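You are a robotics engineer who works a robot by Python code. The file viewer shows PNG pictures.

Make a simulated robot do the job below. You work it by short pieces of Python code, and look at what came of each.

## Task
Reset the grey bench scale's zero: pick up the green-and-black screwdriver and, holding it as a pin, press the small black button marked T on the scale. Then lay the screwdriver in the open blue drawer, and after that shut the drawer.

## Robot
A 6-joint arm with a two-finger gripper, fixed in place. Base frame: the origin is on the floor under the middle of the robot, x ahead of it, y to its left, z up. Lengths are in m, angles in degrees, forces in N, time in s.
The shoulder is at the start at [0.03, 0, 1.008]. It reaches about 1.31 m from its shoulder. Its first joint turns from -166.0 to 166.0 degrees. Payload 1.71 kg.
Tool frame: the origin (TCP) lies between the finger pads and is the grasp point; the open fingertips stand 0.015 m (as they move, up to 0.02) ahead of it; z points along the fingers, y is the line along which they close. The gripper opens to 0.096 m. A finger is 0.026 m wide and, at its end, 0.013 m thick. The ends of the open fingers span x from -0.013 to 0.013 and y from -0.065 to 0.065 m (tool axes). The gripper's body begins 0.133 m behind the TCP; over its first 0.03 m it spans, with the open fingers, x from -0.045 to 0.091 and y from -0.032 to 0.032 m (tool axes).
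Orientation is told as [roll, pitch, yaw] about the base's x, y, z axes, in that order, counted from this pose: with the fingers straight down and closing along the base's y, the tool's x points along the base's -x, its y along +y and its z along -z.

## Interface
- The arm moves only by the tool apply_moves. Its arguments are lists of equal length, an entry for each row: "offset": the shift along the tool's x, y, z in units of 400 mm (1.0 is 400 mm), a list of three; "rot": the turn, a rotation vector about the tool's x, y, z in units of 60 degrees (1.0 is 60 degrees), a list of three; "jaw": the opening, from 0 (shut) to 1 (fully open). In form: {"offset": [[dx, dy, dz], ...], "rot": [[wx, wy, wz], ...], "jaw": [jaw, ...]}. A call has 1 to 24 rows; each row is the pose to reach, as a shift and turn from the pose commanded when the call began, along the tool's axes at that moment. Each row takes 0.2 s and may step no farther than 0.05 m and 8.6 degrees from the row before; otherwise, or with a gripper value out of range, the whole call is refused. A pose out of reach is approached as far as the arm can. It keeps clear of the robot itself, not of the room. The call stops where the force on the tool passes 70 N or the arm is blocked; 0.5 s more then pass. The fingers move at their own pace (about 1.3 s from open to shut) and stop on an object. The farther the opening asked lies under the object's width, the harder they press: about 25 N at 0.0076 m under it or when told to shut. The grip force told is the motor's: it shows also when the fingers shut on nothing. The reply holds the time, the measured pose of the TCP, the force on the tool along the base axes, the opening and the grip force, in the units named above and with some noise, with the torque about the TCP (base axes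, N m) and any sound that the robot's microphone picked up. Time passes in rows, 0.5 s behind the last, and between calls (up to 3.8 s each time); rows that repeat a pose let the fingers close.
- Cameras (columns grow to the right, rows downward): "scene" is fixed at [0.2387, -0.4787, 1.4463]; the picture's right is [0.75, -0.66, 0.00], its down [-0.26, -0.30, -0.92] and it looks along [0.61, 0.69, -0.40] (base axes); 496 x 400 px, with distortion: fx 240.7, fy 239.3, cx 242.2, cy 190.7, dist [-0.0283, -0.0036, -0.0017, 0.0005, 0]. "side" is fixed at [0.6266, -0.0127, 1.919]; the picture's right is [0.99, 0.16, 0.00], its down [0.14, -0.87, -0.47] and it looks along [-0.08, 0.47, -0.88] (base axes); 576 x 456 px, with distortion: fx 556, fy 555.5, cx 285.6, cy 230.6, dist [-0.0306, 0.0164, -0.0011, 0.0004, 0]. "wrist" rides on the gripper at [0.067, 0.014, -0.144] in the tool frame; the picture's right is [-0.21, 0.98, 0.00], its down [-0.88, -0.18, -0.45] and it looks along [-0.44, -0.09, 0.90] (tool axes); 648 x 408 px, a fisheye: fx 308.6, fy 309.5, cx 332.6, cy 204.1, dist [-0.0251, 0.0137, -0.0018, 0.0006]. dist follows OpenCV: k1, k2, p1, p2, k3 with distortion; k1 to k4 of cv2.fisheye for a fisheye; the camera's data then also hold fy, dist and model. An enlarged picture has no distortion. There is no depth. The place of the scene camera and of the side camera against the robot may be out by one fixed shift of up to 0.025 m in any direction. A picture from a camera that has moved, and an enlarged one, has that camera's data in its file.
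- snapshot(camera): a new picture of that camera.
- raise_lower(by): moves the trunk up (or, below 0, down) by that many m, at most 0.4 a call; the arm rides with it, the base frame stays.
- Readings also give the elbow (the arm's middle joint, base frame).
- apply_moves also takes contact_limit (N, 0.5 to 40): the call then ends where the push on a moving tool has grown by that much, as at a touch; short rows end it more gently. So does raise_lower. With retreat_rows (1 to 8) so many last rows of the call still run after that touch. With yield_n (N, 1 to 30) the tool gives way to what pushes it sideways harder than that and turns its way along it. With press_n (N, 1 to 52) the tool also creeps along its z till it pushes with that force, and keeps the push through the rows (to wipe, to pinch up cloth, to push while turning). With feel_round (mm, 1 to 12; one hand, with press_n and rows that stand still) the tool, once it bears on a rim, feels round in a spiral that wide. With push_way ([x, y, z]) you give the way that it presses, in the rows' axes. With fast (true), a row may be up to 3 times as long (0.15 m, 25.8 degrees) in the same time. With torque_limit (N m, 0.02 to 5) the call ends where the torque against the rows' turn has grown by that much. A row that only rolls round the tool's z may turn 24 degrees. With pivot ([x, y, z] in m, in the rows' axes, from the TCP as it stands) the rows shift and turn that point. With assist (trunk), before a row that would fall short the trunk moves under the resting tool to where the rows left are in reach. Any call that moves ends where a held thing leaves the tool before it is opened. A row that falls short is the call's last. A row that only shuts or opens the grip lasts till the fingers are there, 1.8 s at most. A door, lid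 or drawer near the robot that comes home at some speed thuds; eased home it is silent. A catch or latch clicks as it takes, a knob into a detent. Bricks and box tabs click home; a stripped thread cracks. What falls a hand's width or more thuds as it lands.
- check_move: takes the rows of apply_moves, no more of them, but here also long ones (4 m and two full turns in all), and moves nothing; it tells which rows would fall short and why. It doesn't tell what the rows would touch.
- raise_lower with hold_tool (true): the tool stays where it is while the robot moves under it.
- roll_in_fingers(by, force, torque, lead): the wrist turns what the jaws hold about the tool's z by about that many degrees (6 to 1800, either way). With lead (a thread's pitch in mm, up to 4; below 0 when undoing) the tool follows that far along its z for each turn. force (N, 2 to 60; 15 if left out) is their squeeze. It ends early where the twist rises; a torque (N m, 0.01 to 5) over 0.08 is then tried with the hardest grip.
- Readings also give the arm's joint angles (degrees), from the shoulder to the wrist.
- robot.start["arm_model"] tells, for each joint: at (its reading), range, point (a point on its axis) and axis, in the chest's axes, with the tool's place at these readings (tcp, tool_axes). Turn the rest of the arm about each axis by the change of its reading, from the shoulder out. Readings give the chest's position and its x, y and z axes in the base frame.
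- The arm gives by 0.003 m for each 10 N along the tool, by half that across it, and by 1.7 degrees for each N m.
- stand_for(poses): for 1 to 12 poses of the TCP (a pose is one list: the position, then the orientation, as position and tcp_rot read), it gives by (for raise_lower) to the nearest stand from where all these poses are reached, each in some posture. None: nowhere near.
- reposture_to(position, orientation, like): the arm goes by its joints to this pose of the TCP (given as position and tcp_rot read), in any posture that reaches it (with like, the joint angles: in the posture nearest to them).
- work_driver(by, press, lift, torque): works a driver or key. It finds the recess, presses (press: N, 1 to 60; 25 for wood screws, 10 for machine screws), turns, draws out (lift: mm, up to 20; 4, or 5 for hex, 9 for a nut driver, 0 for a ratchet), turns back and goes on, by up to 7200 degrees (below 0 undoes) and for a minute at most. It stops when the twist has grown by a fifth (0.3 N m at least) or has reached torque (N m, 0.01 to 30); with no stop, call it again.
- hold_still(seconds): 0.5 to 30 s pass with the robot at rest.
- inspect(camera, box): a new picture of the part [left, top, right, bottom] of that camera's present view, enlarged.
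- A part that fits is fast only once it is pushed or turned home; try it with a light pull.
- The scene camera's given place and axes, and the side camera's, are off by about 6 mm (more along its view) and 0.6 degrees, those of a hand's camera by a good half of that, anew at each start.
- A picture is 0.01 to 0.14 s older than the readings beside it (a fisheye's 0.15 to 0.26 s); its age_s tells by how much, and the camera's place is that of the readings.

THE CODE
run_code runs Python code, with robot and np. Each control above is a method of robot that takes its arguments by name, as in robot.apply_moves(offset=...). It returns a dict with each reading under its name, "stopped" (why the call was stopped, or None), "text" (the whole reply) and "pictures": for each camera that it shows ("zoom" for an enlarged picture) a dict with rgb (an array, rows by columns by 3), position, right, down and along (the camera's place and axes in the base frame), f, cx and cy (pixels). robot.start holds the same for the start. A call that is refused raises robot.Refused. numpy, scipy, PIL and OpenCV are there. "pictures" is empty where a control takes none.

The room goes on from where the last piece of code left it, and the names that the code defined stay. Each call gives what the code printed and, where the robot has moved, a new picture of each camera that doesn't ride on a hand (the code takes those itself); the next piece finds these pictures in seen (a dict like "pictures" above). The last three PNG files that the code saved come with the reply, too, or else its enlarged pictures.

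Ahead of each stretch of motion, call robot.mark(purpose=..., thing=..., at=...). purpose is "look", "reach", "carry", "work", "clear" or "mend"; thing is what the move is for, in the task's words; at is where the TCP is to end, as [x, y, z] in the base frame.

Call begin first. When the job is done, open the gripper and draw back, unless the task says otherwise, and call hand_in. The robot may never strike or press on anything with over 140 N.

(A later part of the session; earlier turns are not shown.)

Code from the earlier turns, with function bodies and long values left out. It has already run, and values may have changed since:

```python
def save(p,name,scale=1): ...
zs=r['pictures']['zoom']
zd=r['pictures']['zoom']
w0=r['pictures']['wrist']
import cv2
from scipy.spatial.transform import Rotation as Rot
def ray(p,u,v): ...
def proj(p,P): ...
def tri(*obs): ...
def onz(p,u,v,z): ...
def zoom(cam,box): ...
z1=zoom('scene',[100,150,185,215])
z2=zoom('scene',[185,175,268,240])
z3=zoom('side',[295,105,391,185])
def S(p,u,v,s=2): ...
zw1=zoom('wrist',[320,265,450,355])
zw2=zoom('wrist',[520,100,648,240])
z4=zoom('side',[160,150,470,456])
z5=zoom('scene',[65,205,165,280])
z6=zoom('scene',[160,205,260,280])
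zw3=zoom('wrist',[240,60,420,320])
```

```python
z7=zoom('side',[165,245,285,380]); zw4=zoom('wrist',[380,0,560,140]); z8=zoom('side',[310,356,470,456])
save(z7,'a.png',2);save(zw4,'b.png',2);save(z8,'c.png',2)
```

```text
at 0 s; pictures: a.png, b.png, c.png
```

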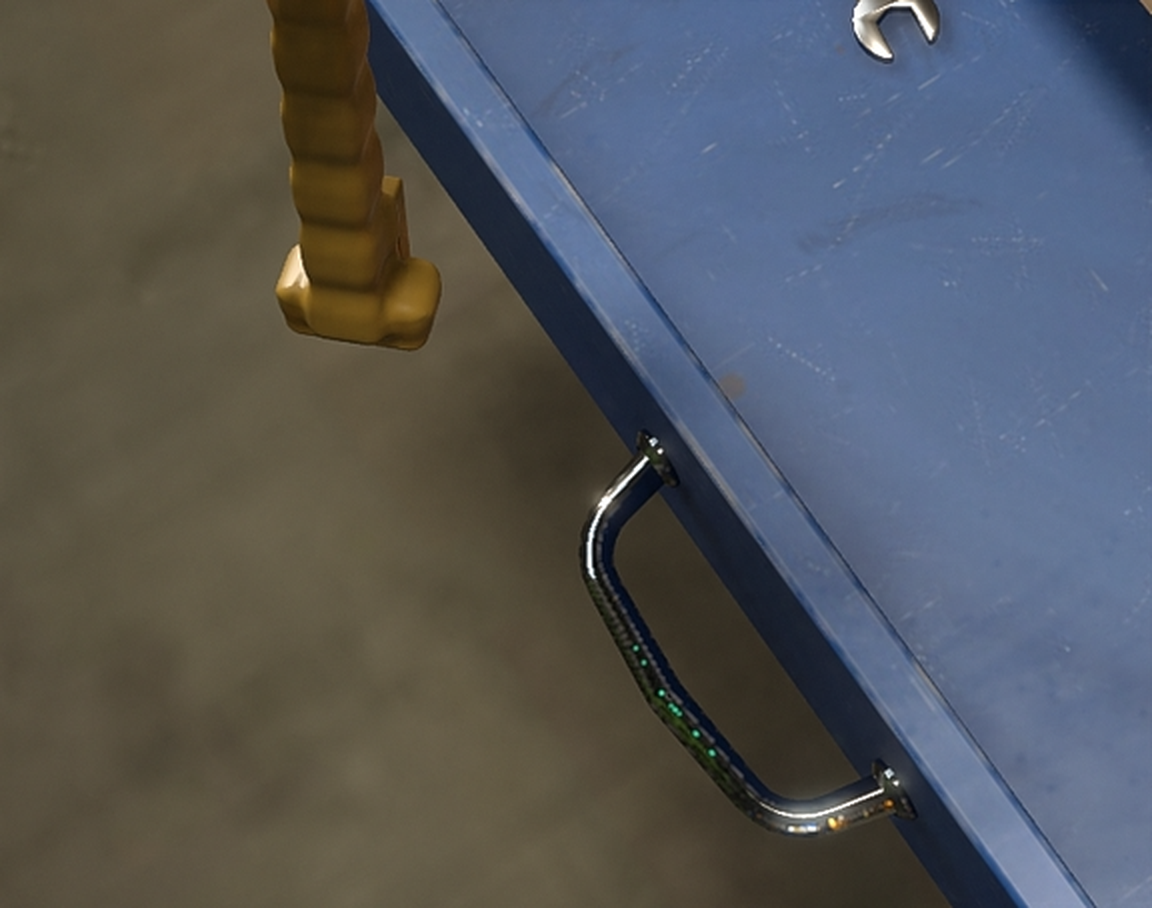

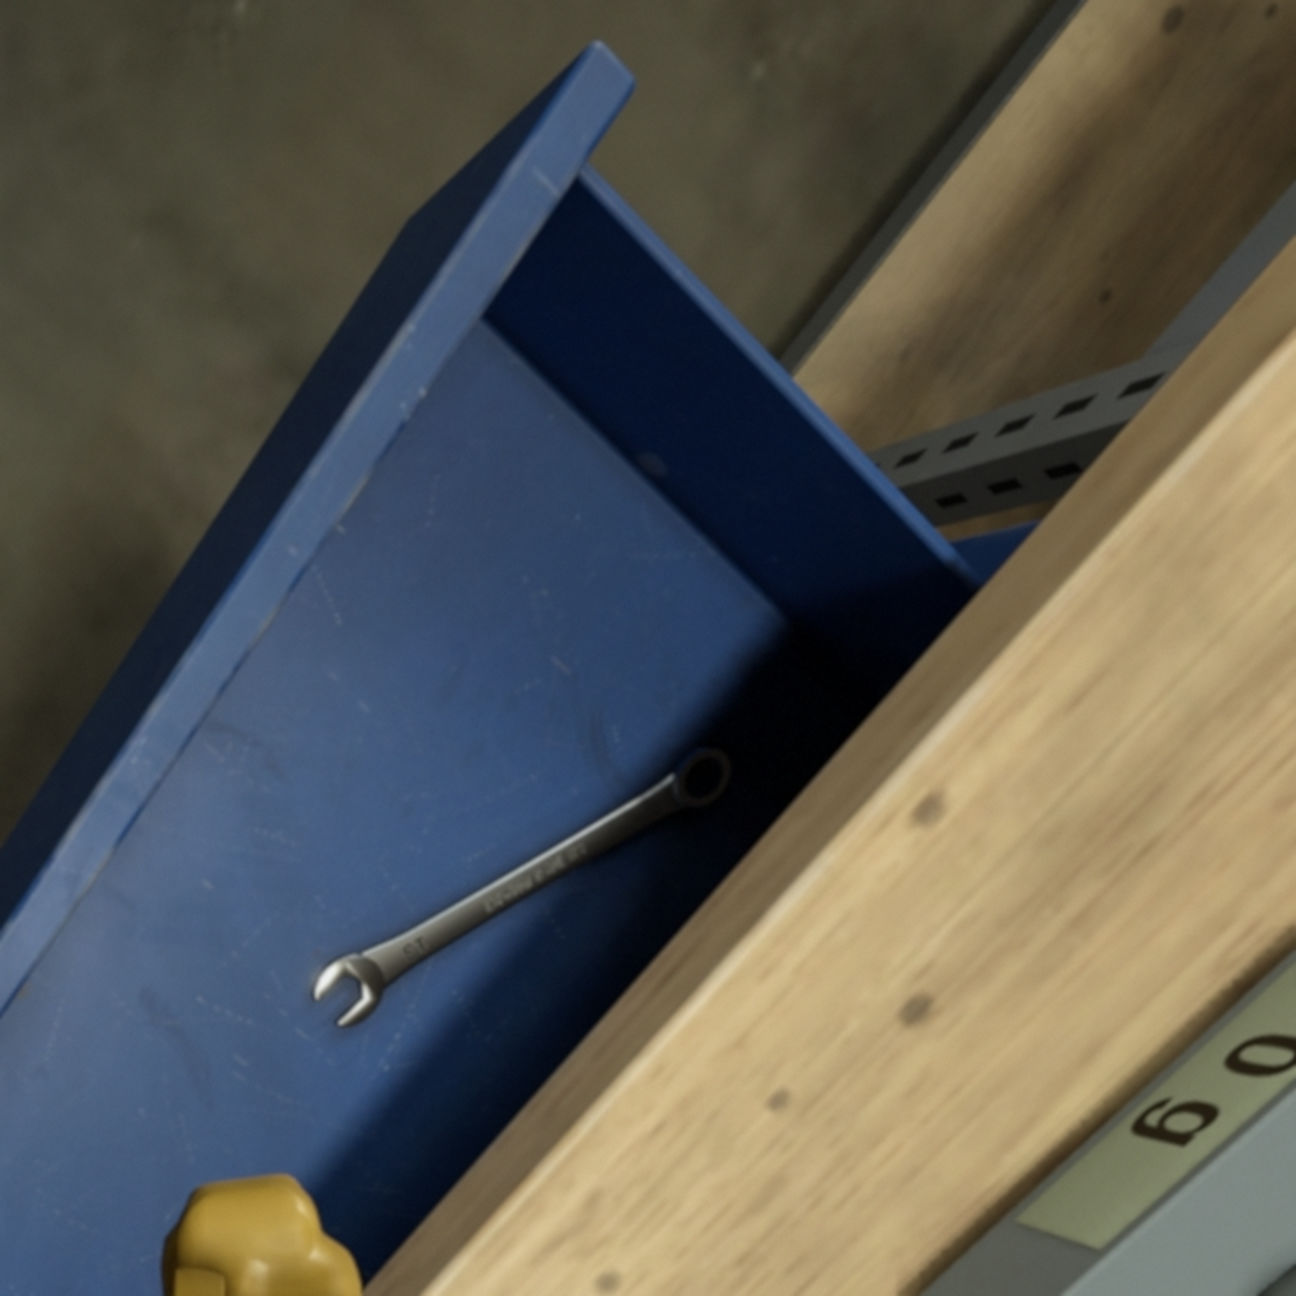

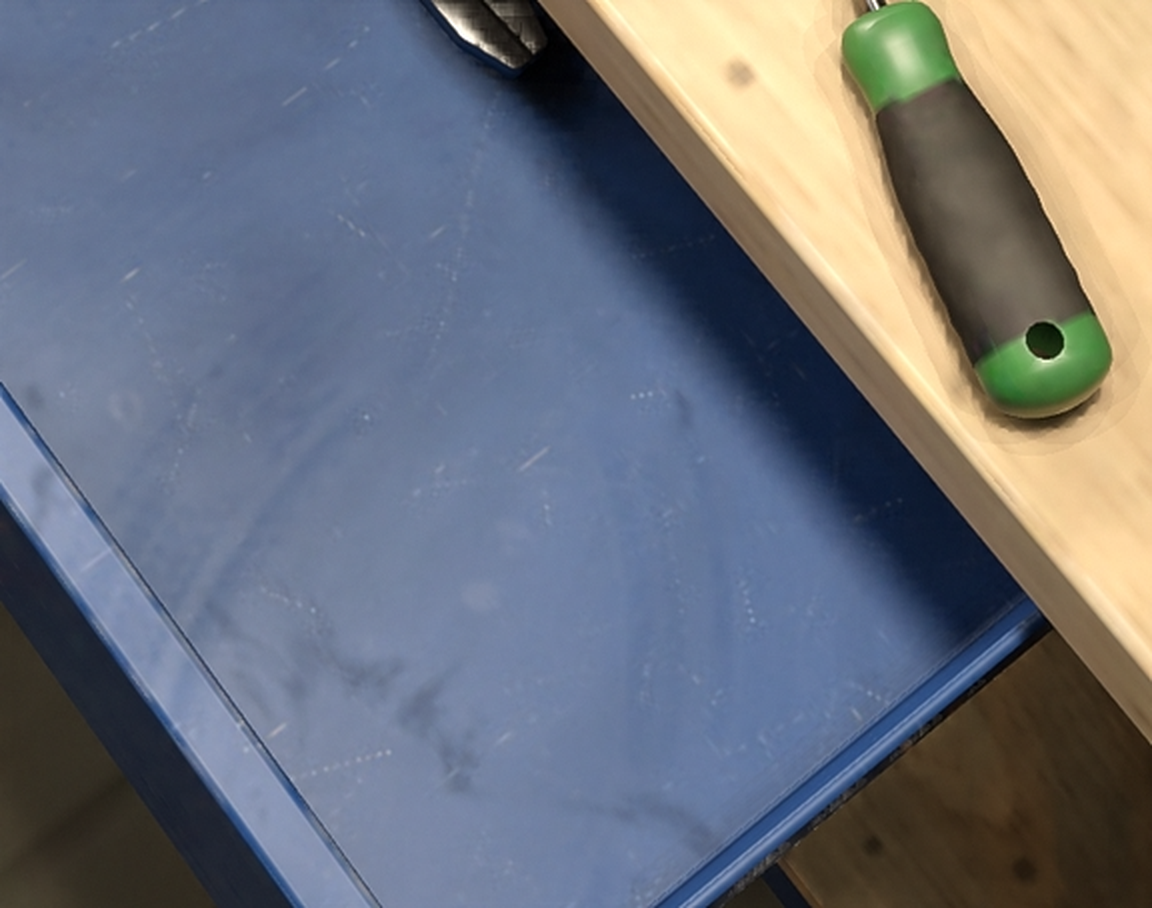

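```python
from scipy.optimize import least_squares
def T(rpy):
    return Rot.from_euler('xyz',rpy,degrees=True).as_matrix()@np.diag([-1.,1,-1])
R0=T(robot.start['tcp_rot']);P0=np.array(robot.start['position'])
for z in (z1,z2,z5,z6): z['cam']='scene'
for z in (zs,zd,z3,z4,z7,z8): z['cam']='side'
for z in (zw1,zw2,zw3,zw4,w0): z['cam']='wrist'; z['Rt']=R0
obs={
'button':[S(z1,570,424),S(z3,594,531),S(zw2,324,816)],
'ledgeR':[S(z1,638,455),S(z3,629,744),S(zw2,184,864)],
'ledgeRb':[S(z1,648,539),S(z3,611,864),S(zw2,107,820)],
'plateR':[S(z1,688,386),S(z3,866,590),S(zw2,284,953)],
'ledgeL':[S(z1,67,440),(zs,36,180),S(zw2,957,185)],
'plateL':[S(z1,113,373),(zs,83,139),S(zw2,1115,274)],
'plateBR':[S(z1,843,233),(zs,511,229),S(zw2,592,1191)],
'tip':[S(z2,222,326),(zd,176,44)],
'blade':[S(z2,259,329),(zd,187,68),S(zw1,946,363)],
'neck':[S(z2,463,354),(zd,261,222),S(zw1,585,588)],
'hole':[S(z2,681,354),S(z8,1045,340),S(zw1,252,834)],
'k0':[S(z2,431,426),S(z8,739,72),S(zw1,473,449)],
'k1':[S(z1,191,679),S(z4,412,50),S(zw2,202,299),S(zw4,930,808)],
'k2':[S(z1,341,628),S(z4,495,54),S(zw2,190,482),S(zw4,917,1010)],
'k3':[S(z1,425,646),S(z4,515,104),S(zw2,66,563),S(zw4,779,1101)],
'k4':[S(z1,602,650),S(z4,579,175),S(zw4,608,1281)],
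'k5':[S(z1,730,602),S(z4,662,178)],
'k6':[S(z2,953,424),S(z4,1114,844),S(zw1,41,985)],
'k7':[S(z2,937,352),S(zw1,253,1060)],
'bolt':[S(z2,601,163),(zd,494,142),S(zw1,908,1014)],
'gaugeR':[S(z2,622,287),S(z4,1081,550),S(zw1,735,832)],
'hL':[S(z5,800,510),S(z7,657,458),S(zw3,795,240)],
'hR':[S(z6,167,536),S(z7,894,789),S(zw3,612,520)],
'frontL':[S(z5,68,367),S(zw4,597,42)],
'frontLb':[S(z5,144,587),S(zw4,409,218)],
'frontR':[S(z6,928,443),S(zw3,256,1110)],
'frontRb':[S(z6,922,679),S(zw3,311,958)],
'ring':[S(z5,551,280),S(z4,415,129),S(zw4,704,776)],
'rust':[S(z4,572,506),S(zw3,902,577)],
'plier':[S(z6,152,348),S(z4,602,423)],
'fN':[S(z1,398,278),S(z7,359,300)],
}
known={'fN':(P0+R0@np.array([0,-0.056,0.009]),0.002)}
obs['fF']=[S(z1,257,175)];known['fF']=(P0+R0@np.array([0,0.056,0.009]),0.002)
def corr(p,c):
    q=dict(p);cam=p['cam']
    if cam=='wrist':
        Rt=p['Rt'];dp=Rt@c[15:18];dR=Rot.from_rotvec(Rt@c[18:21]).as_matrix()
    else:
        i=3 if cam=='scene' else 9
        dp=c[0:3]+c[i:i+3];dR=Rot.from_rotvec(c[i+3:i+6]).as_matrix()
    q['position']=np.array(p['position'])+dp
    for k in('right','down','along'): q[k]=dR@p[k]
    return q
sig=np.array([.012]*3+([.004]*3+[.006]*3)*2+[.002]*3+[.0035]*3)
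def bundle(obs,known,extra=None,verbose=True):
    names=list(obs)
    rays={n:[(o[0],ray(*o)) for o in obs[n]] for n in names}
    X0=[known[n][0] if n in known else tri(*obs[n])[0] for n in names]
    def res(x,detail=False):
        c=x[:21];X=dict(zip(names,x[21:].reshape(-1,3)));r=list(c/sig);det={}
        Rs={'scene':Rot.from_rotvec(c[6:9]).as_matrix(),'side':Rot.from_rotvec(c[12:15]).as_matrix()}
        Rw=Rot.from_rotvec(c[18:21]).as_matrix()
        for n in names:
            det[n]=[]
            for p,(o,d) in rays[n]:
                if p['cam']=='wrist':
                    Rt=p['Rt'];o2=o+Rt@c[15:18];d2=Rt@Rw@Rt.T@d;s=0.002
                else:
                    i=3 if p['cam']=='scene' else 9
                    o2=o+c[:3]+c[i:i+3];d2=Rs[p['cam']]@d;s=0.0006
                v=X[n]-o2;L=np.linalg.norm(v);e=np.cross(v/L,d2);r+=list(e/s);det[n].append(round(np.linalg.norm(e)*L*1000,1))
            if n in known: r+=list((X[n]-known[n][0])/known[n][1])
        if extra: r+=extra(X)
        return (X,det) if detail else np.array(r)
    s=least_squares(res,np.r_[np.zeros(21),np.ravel(X0)],loss='soft_l1',f_scale=2,x_scale=0.01)
    X,det=res(s.x,True)
    if verbose:
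        print('cam',np.round(s.x[:21],4))
        for n in names: print(n,np.round(X[n],4),det[n])
    return s.x[:21],X
def extra(X):
    ks=[X['k%d'%i][2] for i in range(8)];m=np.mean(ks)
    r=[(k-m)/0.0005 for k in ks]
    r+=[(X['plateR'][2]-X['plateL'][2])/.001,(X['plateR'][2]-X['plateBR'][2])/.001,(X['ledgeR'][2]-X['ledgeL'][2])/.001,(X['hL'][2]-X['hR'][2])/.001,(X['frontL'][2]-X['frontR'][2])/.001]
    return r
C,X=bundle(obs,known,extra)
```

```text
cam [ 0.003  -0.0102 -0.0143  0.0026  0.0003 -0.0035 -0.0104  0.0086  0.0012
 -0.0022 -0.0014  0.0019 -0.0016 -0.0012  0.0042 -0.0023  0.0007 -0.0005
 -0.0004 -0.0029  0.0025]
button [0.6362 0.693  0.9445] [np.float64(0.2), np.float64(0.0), np.float64(0.5)]
ledgeR [0.6484 0.6492 0.9402] [np.float64(0.4), np.float64(0.3), np.float64(0.3)]
ledgeRb [0.6483 0.6505 0.8985] [np.float64(0.6), np.float64(0.5), np.float64(0.2)]
plateR [0.6876 0.6819 0.9527] [np.float64(0.6), np.float64(0.3), np.float64(0.5)]
ledgeL [0.4632 0.8341 0.9402] [np.float64(0.3), np.float64(0.4), np.float64(0.3)]
plateL [0.4951 0.8724 0.9527] [np.float64(0.7), np.float64(0.7), np.float64(0.5)]
plateBR [0.8403 0.8347 0.9526] [np.float64(0.5), np.float64(0.1), np.float64(1.0)]
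tip [0.7968 0.4248 0.8955] [np.float64(0.6), np.float64(0.5)]
blade [0.804  0.4096 0.898 ] [np.float64(0.4), np.float64(0.4), np.float64(1.2)]
neck [0.8461 0.3256 0.9046] [np.float64(1.1), np.float64(0.8), np.float64(0.7)]
hole [0.8864 0.2424 0.923 ] [np.float64(0.1), np.float64(0.0), np.float64(0.3)]
k0 [0.8147 0.3074 0.8911] [np.float64(0.2), np.float64(0.2), np.float64(0.4)]
k1 [0.4562 0.6609 0.8911] [np.float64(0.4), np.float64(0.4), np.float64(0.2), np.float64(0.2)]
k2 [0.5182 0.6674 0.8911] [np.float64(0.2), np.float64(0.4), np.float64(0.5), np.float64(0.1)]
k3 [0.5394 0.6264 0.8911] [np.float64(0.2), np.float64(0.1), np.float64(0.1), np.float64(0.1)]
k4 [0.5941 0.5741 0.891 ] [np.float64(0.1), np.float64(0.2), np.float64(0.3)]
k5 [0.6536 0.5814 0.8911] [np.float64(0.2), np.float64(0.2)]
k6 [0.9673 0.1749 0.8911] [np.float64(0.1), np.float64(0.1), np.float64(0.1)]
k7 [1.0064 0.2213 0.8911] [np.float64(0.1), np.float64(0.2)]
bolt [0.9599 0.3782 0.9365] [np.float64(0.4), np.float64(0.2), np.float64(1.0)]
gaugeR [0.9488 0.3516 0.8912] [np.float64(0.2), np.float64(0.4), np.float64(1.2)]
hL [0.4615 0.3536 0.7895] [np.float64(0.2), np.float64(0.4), np.float64(0.4)]
hR [0.5535 0.2623 0.7892] [np.float64(0.4), np.float64(0.4), np.float64(0.1)]
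frontL [0.2455 0.5726 0.847 ] [np.float64(0.0), np.float64(0.1)]
frontLb [0.2446 0.5711 0.7306] [np.float64(0.1), np.float64(0.4)]
frontR [0.7748 0.0475 0.847 ] [np.float64(0.2), np.float64(1.4)]
frontRb [0.7738 0.0465 0.7292] [np.float64(0.0), np.float64(0.1)]
ring [0.4486 0.6819 0.7447] [np.float64(0.3), np.float64(0.2), np.float64(0.5)]
rust [0.6236 0.3807 0.7379] [np.float64(0.1), np.float64(0.4)]
plier [0.6367 0.4484 0.7424] [np.float64(0.3), np.float64(0.4)]
fN [0.4504 0.2454 1.1802] [np.float64(0.1), np.float64(0.1)]
fF [0.4493 0.3589 1.1816] [np.float64(0.1)]
at 0 s; pictures: none, as the robot has not moved
```

```python
am=robot.start['arm_model'];cp=np.array(robot.start['chest position']);CA=np.array(robot.start['chest axes']).T
pts=[cp+CA@np.array(p) for p in am['point']];axs=[CA@np.array(a) for a in am['axis']]
az=np.radians(37.24);axs[1]=np.array([-np.sin(az),np.cos(az),0]);axs[3]=axs[1]
q0=np.array(am['at']);tcp0=cp+CA@np.array(am['tcp']);Rt0=CA@np.array(am['tool_axes']).T
print(np.round(pts,3),np.round(axs,3),tcp0,np.round(Rt0,3))
def fk(q,full=False):
    R=np.eye(3);t=np.zeros(3);J=[]
    for i in range(7):
        J.append(R@pts[i]+t)
        if i==2: continue
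        Ri=Rot.from_rotvec(axs[i]/np.linalg.norm(axs[i])*np.radians(q[i]-q0[i])).as_matrix()
        t=R@(pts[i]-Ri@pts[i])+t;R=R@Ri
    return (R@tcp0+t,R@Rt0,J) if full else (R@tcp0+t,R@Rt0)
def ik(P,R,qs):
    def r(q):
        p,Rr=fk(q);return np.r_[p-P,0.3*Rot.from_matrix(R@Rr.T).as_rotvec(),1e-6*(q-qs)]
    s=least_squares(r,qs);return s.x,np.linalg.norm(s.fun[:6])
def RPY(R): return Rot.from_matrix(R@np.diag([-1.,1,-1])).as_euler('xyz',degrees=True)
U=X['frontR']-X['frontL'];U[2]=0;U/=np.linalg.norm(U);N=np.array([-U[1],U[0],0])
print(U,N)
for n in('frontL','frontR','hL','hR','plier','ring','k0','button'):print(n,round(X[n]@U,3),round(X[n]@N,3))
e=onz(corr(z8,C),*S(z8,900,362)[1:],0.891);print('edge',e@N)
e=onz(corr(z4,C),*S(z4,700,400)[1:],0.891);print('edge',e@N)
def Rg(yaw,tilt): # fingers lean 'tilt' from straight down toward azimuth yaw; tool -x toward yaw
    return T([0,-tilt,yaw])
for tilt in (0,20,30,45):
    q,e=ik(np.array([0.868,0.28,0.917]),Rg(116.4,tilt),np.array([-18,30,0,80,0,70,-98.]));print('grasp',tilt,q.round(0),round(e,4))
    for psi in(-30,-15,0,20):
        Rp=Rg(psi+180,tilt-90)
        q2,e=ik(np.array([0.636,0.693,1.10]),Rp,np.array([-55,20,0,90,60,60,-130.]));print('  press',psi,q2.round(0),round(e,4),np.round(Rp[:,2],2),np.round(fk(q2,True)[2][5],2))
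    q,e=ik(0.28*U+0.68*N+[0,0,0.765],Rg(135,tilt),np.array([-18,30,0,80,0,70,-98.]));print('drawer',tilt,q.round(0),round(e,4))
```

```text
[[ 0.03   0.     0.829]
 [ 0.03   0.     1.007]
 [ 0.016 -0.01   1.156]
 [-0.017 -0.035  1.503]
 [ 0.348  0.242  1.449]
 [ 0.427  0.303  1.449]
 [ 0.428  0.303  1.384]] [[-0.     0.    -1.   ]
 [-0.605  0.796  0.   ]
 [ 0.     0.     0.   ]
 [-0.605  0.796  0.   ]
 [ 0.796  0.605 -0.   ]
 [-0.605  0.796 -0.008]
 [ 0.015  0.001 -1.   ]] [0.43096673 0.30320221 1.19721195] [[-1.    -0.001  0.015]
 [-0.001  1.     0.001]
 [-0.015  0.001 -1.   ]]
[ 0.70991689 -0.70428546  0.        ] [0.70428546 0.70991689 0.        ]
frontL -0.229 0.579
frontR 0.517 0.579
hL 0.079 0.576
hR 0.208 0.576
plier 0.136 0.767
ring -0.162 0.8
k0 0.362 0.792
button -0.036 0.94
edge 0.7748731713873873
edge 0.7863027149987712
grasp 0 [-18.  45.  -0.  59.   0.  76. -98.] 0.0
  press -30 [-65.  51.   0.  56. -89.  94. -72.] 0.0 [ 0.87 -0.5  -0.  ] [0.42 0.82 1.1 ]
  press -15 [-64.  44.   0.  69. -94.  80. -67.] 0.0 [ 0.97 -0.26 -0.  ] [0.39 0.76 1.1 ]
  press 0 [ -63.   38.   -0.   79. -103.   66.  -60.] 0.0 [ 1. -0. -0.] [0.38 0.69 1.1 ]
  press 20 [ -59.   31.    0.   90. -123.   48.  -46.] 0.0 [ 0.94  0.34 -0.  ] [0.4  0.61 1.1 ]
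drawer 0 [ -24.   37.   -0.   91.   -0.   52. -111.] 0.0
grasp 20 [ -13.   48.    0.   56.   20.   81. -107.] 0.0
  press -30 [-64.  47.  -0.  54. -70.  90. -78.] 0.0 [ 0.81 -0.47 -0.34] [0.43 0.81 1.19]
  press -15 [-63.  40.  -0.  66. -73.  74. -79.] 0.0 [ 0.91 -0.24 -0.34] [0.41 0.75 1.19]
  press 0 [-62.  34.  -0.  76. -78.  58. -79.] 0.0 [ 0.94 -0.   -0.34] [0.4  0.69 1.19]
  press 20 [-58.  27.  -0.  86. -87.  35. -79.] 0.0 [ 0.88  0.32 -0.34] [0.41 0.61 1.19]
drawer 20 [ -18.   42.   -0.   86.   20.   64. -128.] 0.0
grasp 30 [ -11.   50.   -0.   54.   29.   85. -111.] 0.0
  press -30 [-62.  46.  -0.  52. -60.  88. -82.] 0.0 [ 0.75 -0.43 -0.5 ] [0.45 0.8  1.23]
  press -15 [-62.  39.   0.  63. -62.  73. -86.] 0.0 [ 0.84 -0.22 -0.5 ] [0.43 0.75 1.23]
  press 0 [-61.  33.  -0.  73. -64.  57. -90.] 0.0 [ 0.87 -0.   -0.5 ] [0.42 0.69 1.23]
  press 20 [ -57.   27.   -0.   82.  -64.   36. -100.] 0.0 [ 0.81  0.3  -0.5 ] [0.43 0.62 1.23]
drawer 30 [ -15.   45.   -0.   83.   27.   71. -133.] 0.0
grasp 45 [  -7.   54.    0.   52.   42.   92. -115.] 0.0
  press -30 [-60.  44.   0.  49. -45.  88. -88.] 0.0 [ 0.61 -0.35 -0.71] [0.48 0.78 1.28]
  press -15 [-60.  38.   0.  59. -45.  74. -96.] 0.0 [ 0.68 -0.18 -0.71] [0.46 0.74 1.28]
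  press 0 [ -58.   33.   -0.   67.  -43.   61. -106.] 0.0 [ 0.71 -0.   -0.71] [0.46 0.69 1.28]
  press 20 [ -55.   28.   -0.   74.  -36.   45. -126.] 0.0 [ 0.66  0.24 -0.71] [0.47 0.63 1.28]
drawer 45 [ -12.   50.   -0.   78.   37.   83. -138.] 0.0
at 0 s; pictures: none, as the robot has not moved
```

```python
from scipy.spatial.transform import Slerp, RotationSpline
from scipy.interpolate import CubicSpline, PchipInterpolator
cmd={'P':P0.copy(),'R':T([0,0,0]),'jaw':1.0}
cmd['R']=R0.copy()
def rows(poses,jaws):
    P,R=cmd['P'],cmd['R']
    return dict(offset=[(R.T@(p-P)/0.4).tolist() for p,_ in poses],rot=[(Rot.from_matrix(R.T@r).as_rotvec(degrees=True)/60).tolist() for _,r in poses],jaw=[float(j) for j in jaws])
def steps(poses):
    pp=[(cmd['P'],cmd['R'])]+list(poses)
    return (max(np.linalg.norm(a[0]-b[0]) for a,b in zip(pp,pp[1:])),max(np.degrees(Rot.from_matrix(a[1].T@b[1]).magnitude()) for a,b in zip(pp,pp[1:])))
def ease(n,a=0.25,b=0.3):
    t=np.linspace(0,1,2001);v=np.minimum(1,np.minimum(t/a,(1-t)/b));v=np.sin(v*np.pi/2)
    s=np.cumsum(v);s/=s[-1];return np.interp(np.arange(1,n+1)/n,t,s)
def bez(ctrl,s):
    c=[np.array(p,float) for p in ctrl]
    while len(c)>1: c=[a*(1-s)+b*s for a,b in zip(c,c[1:])]
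    return c[0]
def slerp(Ra,Rb,s): return Ra@Rot.from_rotvec(Rot.from_matrix(Ra.T@Rb).as_rotvec()*s).as_matrix()
def go(poses,jaws=None,**kw):
    if jaws is None: jaws=[cmd['jaw']]*len(poses)
    r=robot.apply_moves(**rows(poses,jaws),**kw)
    if r['stopped'] is None: cmd['P'],cmd['R']=poses[-1][0].copy(),poses[-1][1].copy()
    else: cmd['P'],cmd['R']=np.array(r['position']),T(r['tcp_rot'])
    cmd['jaw']=float(jaws[-1]);cmd['last']=r
    print(r['text']);print('cmd',cmd['P'].round(4),RPY(cmd['R']).round(1));return r
def check(poses,jaws=None):
    if jaws is None: jaws=[cmd['jaw']]*len(poses)
    print('steps',steps(poses));print(robot.check_move(**rows(poses,jaws))['text'])
RG=Rg(116.4,20);G=np.array([0.868,0.281,0.915]);H=G-0.10*RG[:,2]
ss=ease(20)
poses=[(bez([cmd['P'],cmd['P']*0.4+H*0.6+[0,0,0.05],H-0.06*RG[:,2],H],s),slerp(cmd['R'],RG,s)) for s in ss]
jaws=1-0.28*ss
check(poses,jaws);print(H)
```

```text
steps (np.float64(0.04426800921854713), np.float64(7.33990021674076))
every row is in reach
[0.88320742 0.25036485 1.00896926]
at 0 s; pictures: scene, side
```

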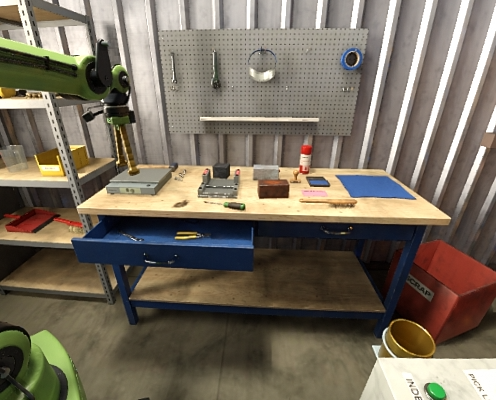

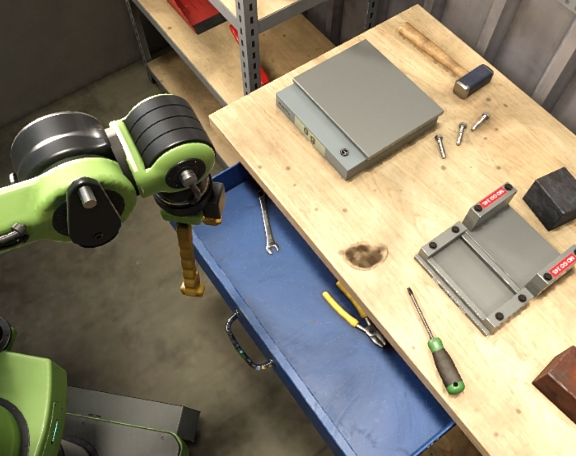

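```python
robot.mark(purpose='reach',thing='green-and-black screwdriver',at=G.tolist())
r=go(poses,jaws)
def wz(box=None):
    rr=robot.snapshot(camera='wrist') if box is None else robot.inspect(camera='wrist',box=box)
    p=rr['pictures']['wrist' if box is None else 'zoom'];p['cam']='wrist'
    Mw=np.array([w0['right'],w0['down'],w0['along']]).T
    p['Rt']=np.array([p['right'],p['down'],p['along']]).T@np.linalg.inv(Mw)@R0
    return p
w1=wz();save(w1,'a.png',2)
w1b=wz([220,130,440,380]);save(w1b,'b.png',2)
```

```text
t: 5.4
position: [0.8807, 0.2492, 1.0097]
tcp_rot: [0.3, -20.1, 116.4]
wrist_force: [0.2, 0.2, 0.9]
moment: [0.01, 0.01, 0.0]
gripper_width: 0.0692
grip_force: 0.0
joint angles: [-11.2, 42.9, 0.0, 104.0, 19.2, 94.5, -104.6]
elbow: [0.3604, 0.064, 1.3736]
joints allow a turn about the tool's z of: [270.0, -60.0]
trunk travel left (down, up): [-0.175, 0.215]
chest position: [0.0156, 0.0005, 1.007]
chest axes: [[0.9999, 0.0002, -0.0159], [-0.0002, 1.0, -0.0001], [0.0159, 0.0001, 0.9999]]
cmd [0.8832 0.2504 1.009 ] [  0.  -20.  116.4]
at 5 s; pictures: scene, side, a.png, b.png
```

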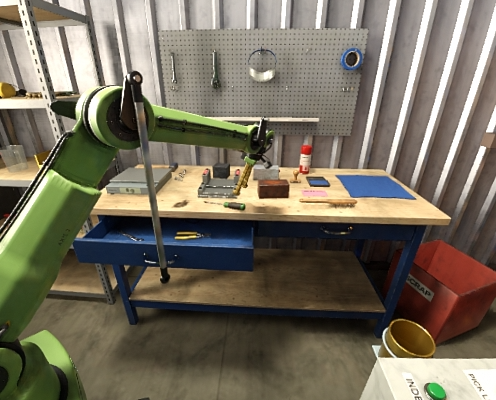

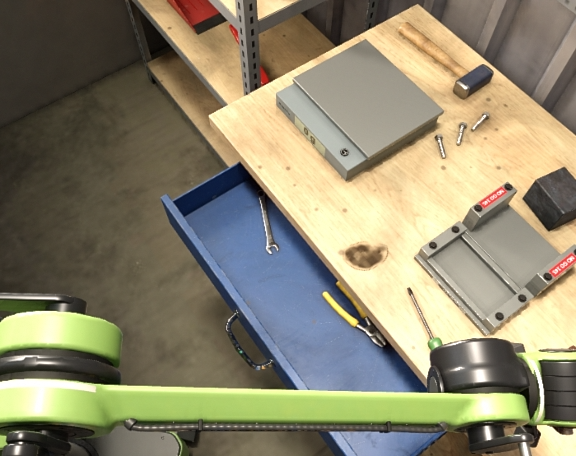

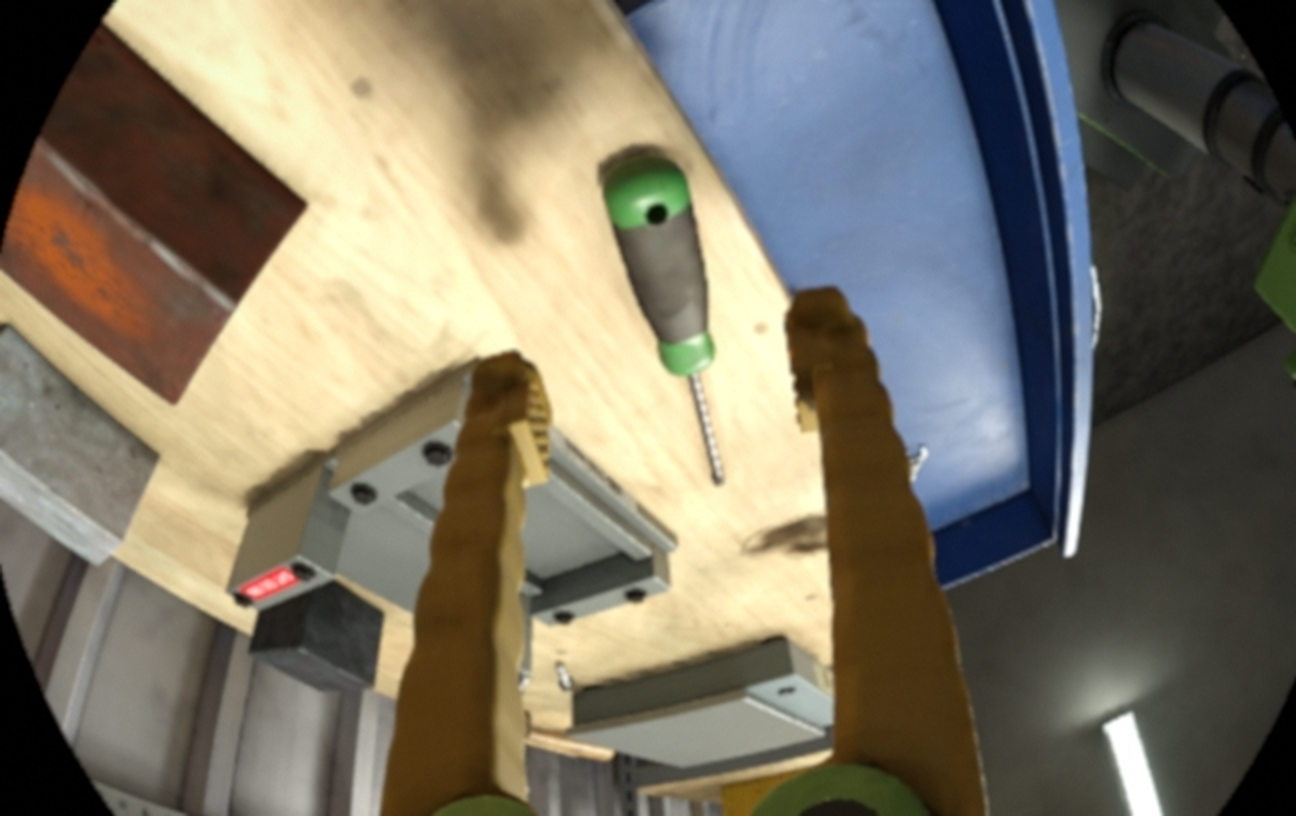

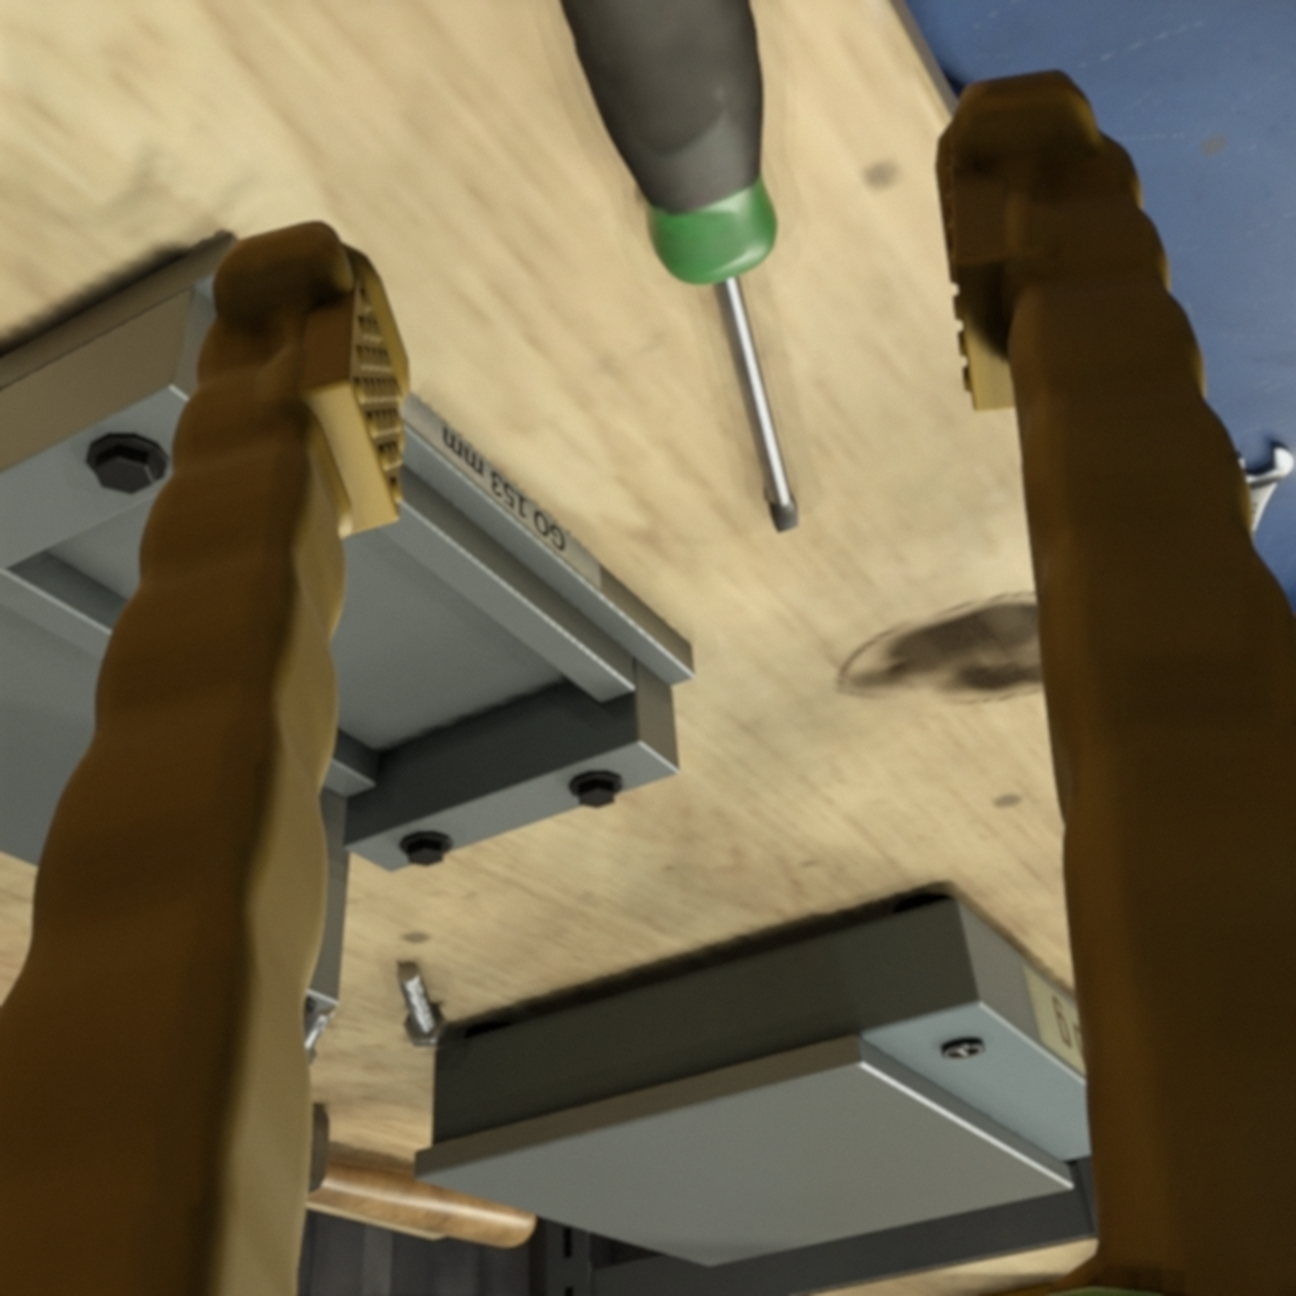

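```python
w1c=wz([160,20,400,200]);save(w1c,'a.png',2)
z9=zoom('scene',[205,160,285,225]);z9['cam']='scene';save(z9,'b.png',2)
for n,(u,v) in {'button':(963,1050),'ledgeR':(980,1003),'ledgeRb':(959,898),'plateR':(862,1063),'plateL':(1073,1185),'plateBR':(416,1177),'tip':(788,528),'k0':(881,174),'k5':(1007,800),'bolt':(126,469)}.items():
    print(n,np.round(proj(corr(w1b,C),X[n])*2+.5),(u,v)); obs[n].append(S(w1b,u,v))
for n in('hole','k7','k6'):print(n,np.round(proj(corr(w1c,C),X[n])*2+.5))
```

```text
button [ 941. 1044.] (963, 1050)
ledgeR [955. 993.] (980, 1003)
ledgeRb [932. 889.] (959, 898)
plateR [ 837. 1055.] (862, 1063)
plateL [1056. 1182.] (1073, 1185)
plateBR [ 392. 1169.] (416, 1177)
tip [756. 511.] (788, 528)
k0 [842. 154.] (881, 174)
k5 [987. 792.] (1007, 800)
bolt [ 85. 450.] (126, 469)
hole [893. 719.]
k7 [123. 311.]
k6 [394.  -6.]
at 5 s; pictures: a.png, b.png
```

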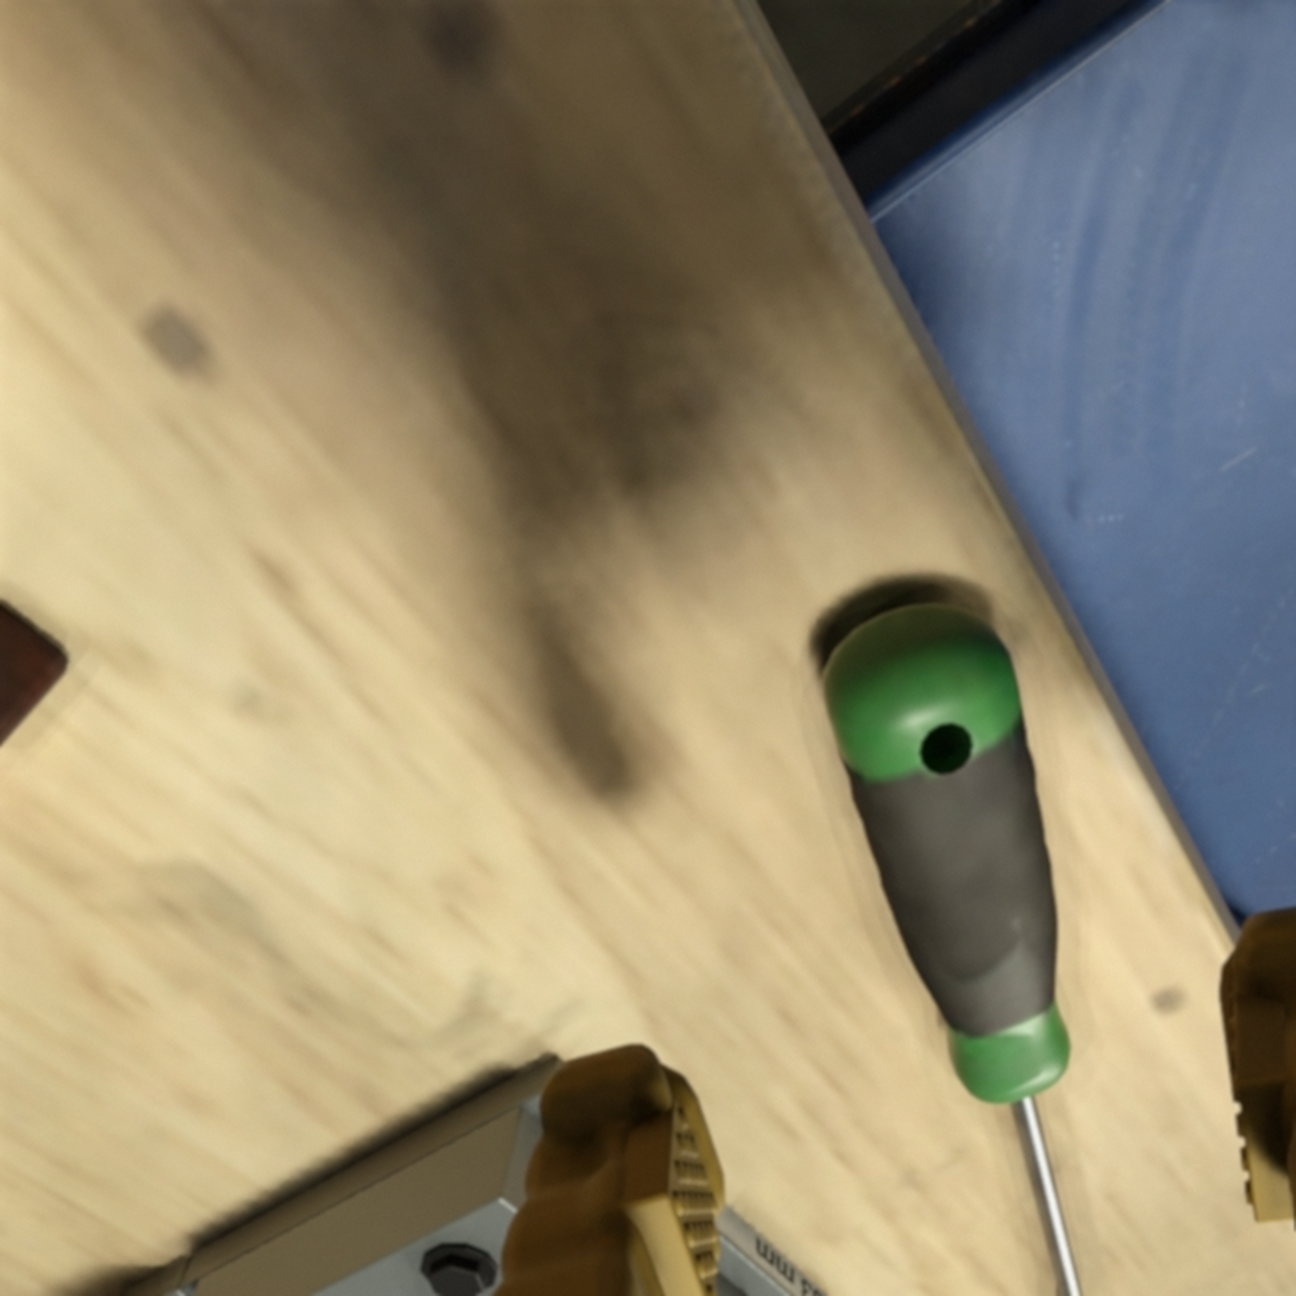

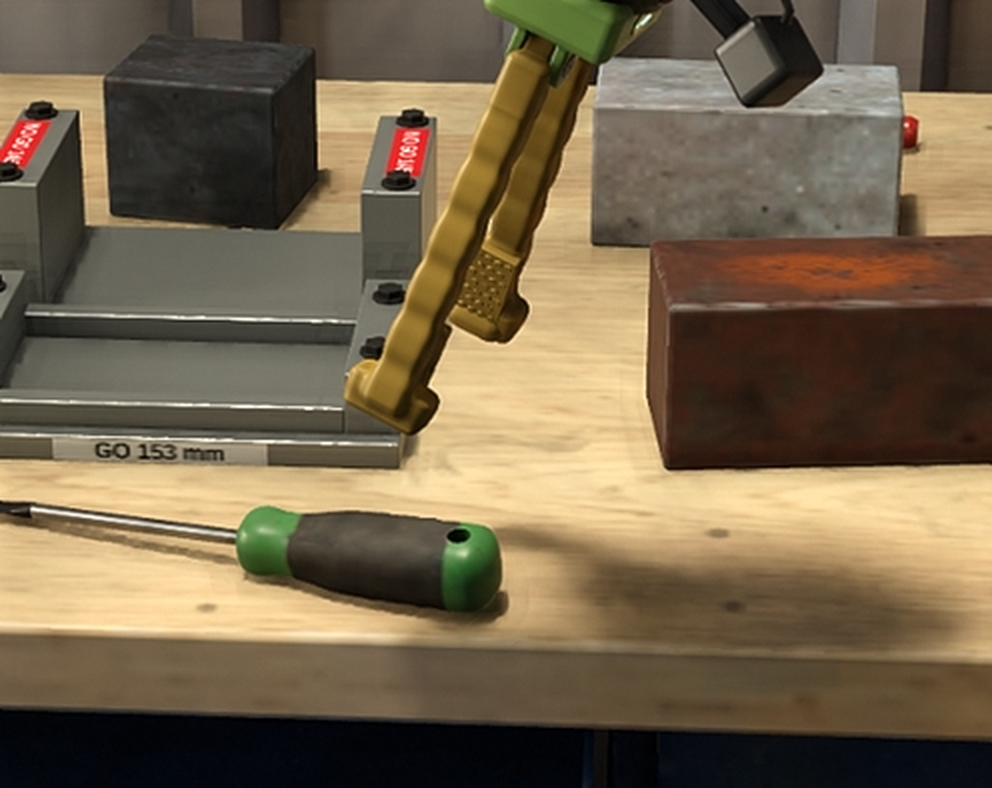

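```python
obs['hole'].append(S(w1c,946,748));obs['k7'].append(S(w1c,177,341));obs['k6'].append(S(w1c,459,38));obs['k0'].append(S(w1c,1168,999))
P1=np.array(r['position']);R1=T(r['tcp_rot'])
print(w1['position'],P1+R1@np.array([0.067,0.014,-0.144]))
obs['f1N']=[S(z9,392,397)];known['f1N']=(P1+R1@np.array([0,0.043,0.011]),0.002)
obs['f1F']=[S(z9,490,310)];known['f1F']=(P1+R1@np.array([0,-0.043,0.011]),0.002)
C,X=bundle(obs,known,extra)
```

```text
[0.9177 0.1433 1.1222] [0.91882625 0.14260483 1.12197136]
cam [ 0.0029 -0.0034 -0.0194  0.0045  0.0023 -0.0013 -0.0099  0.0075  0.0023
 -0.0041 -0.0027 -0.0004 -0.0039 -0.0001  0.006  -0.0013 -0.0001  0.0003
  0.0011 -0.0038  0.0022]
button [0.6319 0.6863 0.9489] [np.float64(0.4), np.float64(0.0), np.float64(0.5), np.float64(0.6)]
ledgeR [0.6438 0.6428 0.9451] [np.float64(0.5), np.float64(0.1), np.float64(0.5), np.float64(0.4)]
ledgeRb [0.6434 0.6434 0.9046] [np.float64(0.5), np.float64(0.8), np.float64(0.2), np.float64(1.2)]
plateR [0.6823 0.675  0.9574] [np.float64(0.6), np.float64(0.2), np.float64(0.7), np.float64(0.7)]
ledgeL [0.4611 0.8246 0.945 ] [np.float64(0.4), np.float64(0.4), np.float64(0.3)]
plateL [0.4925 0.8626 0.9571] [np.float64(0.8), np.float64(0.7), np.float64(0.4), np.float64(1.3)]
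plateBR [0.8325 0.8254 0.9576] [np.float64(0.6), np.float64(0.1), np.float64(1.2), np.float64(0.5)]
tip [0.7906 0.4221 0.9011] [np.float64(0.5), np.float64(0.6), np.float64(0.3)]
blade [0.7978 0.4071 0.9032] [np.float64(0.4), np.float64(0.4), np.float64(1.3)]
neck [0.8396 0.3243 0.9097] [np.float64(1.1), np.float64(0.8), np.float64(0.8)]
hole [0.8792 0.2423 0.9281] [np.float64(0.2), np.float64(0.2), np.float64(0.2), np.float64(0.1)]
k0 [0.8086 0.3063 0.8963] [np.float64(0.1), np.float64(0.3), np.float64(0.5), np.float64(0.0), np.float64(0.1)]
k1 [0.4544 0.6544 0.8963] [np.float64(0.4), np.float64(0.4), np.float64(0.2), np.float64(0.2)]
k2 [0.5155 0.6608 0.8963] [np.float64(0.2), np.float64(0.4), np.float64(0.5), np.float64(0.1)]
k3 [0.5365 0.6205 0.8963] [np.float64(0.2), np.float64(0.1), np.float64(0.0), np.float64(0.2)]
k4 [0.5905 0.5691 0.8962] [np.float64(0.1), np.float64(0.2), np.float64(0.3)]
k5 [0.6494 0.5765 0.8962] [np.float64(0.2), np.float64(0.4), np.float64(0.9)]
k6 [0.9594 0.1763 0.8963] [np.float64(0.3), np.float64(0.2), np.float64(0.8), np.float64(0.3)]
k7 [0.9984 0.2216 0.8963] [np.float64(0.4), np.float64(0.3), np.float64(0.2)]
bolt [0.952  0.3766 0.9409] [np.float64(0.5), np.float64(0.4), np.float64(0.7), np.float64(0.3)]
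gaugeR [0.9407 0.3501 0.8967] [np.float64(0.2), np.float64(0.4), np.float64(1.3)]
hL [0.46   0.3514 0.796 ] [np.float64(0.3), np.float64(0.5), np.float64(0.4)]
hR [0.5509 0.2614 0.7957] [np.float64(0.4), np.float64(0.4), np.float64(0.2)]
frontL [0.2468 0.5672 0.8526] [np.float64(0.2), np.float64(0.2)]
frontLb [0.246  0.5659 0.7376] [np.float64(0.1), np.float64(0.4)]
frontR [0.7694 0.0498 0.8528] [np.float64(0.2), np.float64(1.1)]
frontRb [0.7682 0.0485 0.7371] [np.float64(0.0), np.float64(0.3)]
ring [0.4469 0.6744 0.7525] [np.float64(0.4), np.float64(0.3), np.float64(0.6)]
rust [0.6198 0.3781 0.7454] [np.float64(0.1), np.float64(0.2)]
plier [0.6326 0.4447 0.75  ] [np.float64(0.3), np.float64(0.3)]
fN [0.4493 0.2458 1.1808] [np.float64(0.2), np.float64(0.1)]
fF [0.4483 0.3592 1.1818] [np.float64(0.2)]
f1N [0.8403 0.2335 0.9996] [np.float64(0.0)]
f1F [0.9192 0.2703 0.9993] [np.float64(0.2)]
at 5 s; pictures: none, as the robot has not moved
```

```python
RG=Rg(116.2,20);G=np.array([0.8625,0.2787,0.9205])
ss=ease(7,0.3,0.5)
poses=[(bez([cmd['P'],G-0.05*RG[:,2],G],s),slerp(cmd['R'],RG,s)) for s in ss]
jaws=list(0.72-0.14*ss)
poses+=[(G,RG)];jaws+=[0.0]
robot.mark(purpose='reach',thing='green-and-black screwdriver',at=G.tolist())
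r=go(poses,jaws)
w2=wz([220,100,440,400]);save(w2,'a.png',1.5)
z10=zoom('scene',[185,170,268,236]);z10['cam']='scene';save(z10,'b.png',2)
```

```text
t: 8.1
position: [0.8593, 0.2782, 0.9221]
tcp_rot: [0.2, -19.9, 116.3]
wrist_force: [-0.4, -0.1, -0.6]
moment: [-0.03, -0.02, 0.01]
gripper_width: 0.0326
grip_force: 25.4
joint angles: [-13.3, 45.0, 0.0, 114.0, 19.1, 93.8, -102.5]
elbow: [0.3712, 0.0791, 1.3631]
joints allow a turn about the tool's z of: [270.0, -70.0]
trunk travel left (down, up): [-0.175, 0.215]
chest position: [0.0156, 0.0005, 1.007]
chest axes: [[0.9999, 0.0001, -0.0159], [-0.0002, 1.0, -0.0001], [0.0159, 0.0001, 0.9999]]
cmd [0.8625 0.2787 0.9205] [  0.  -20.  116.2]
at 8 s; pictures: scene, side, a.png, b.png
```

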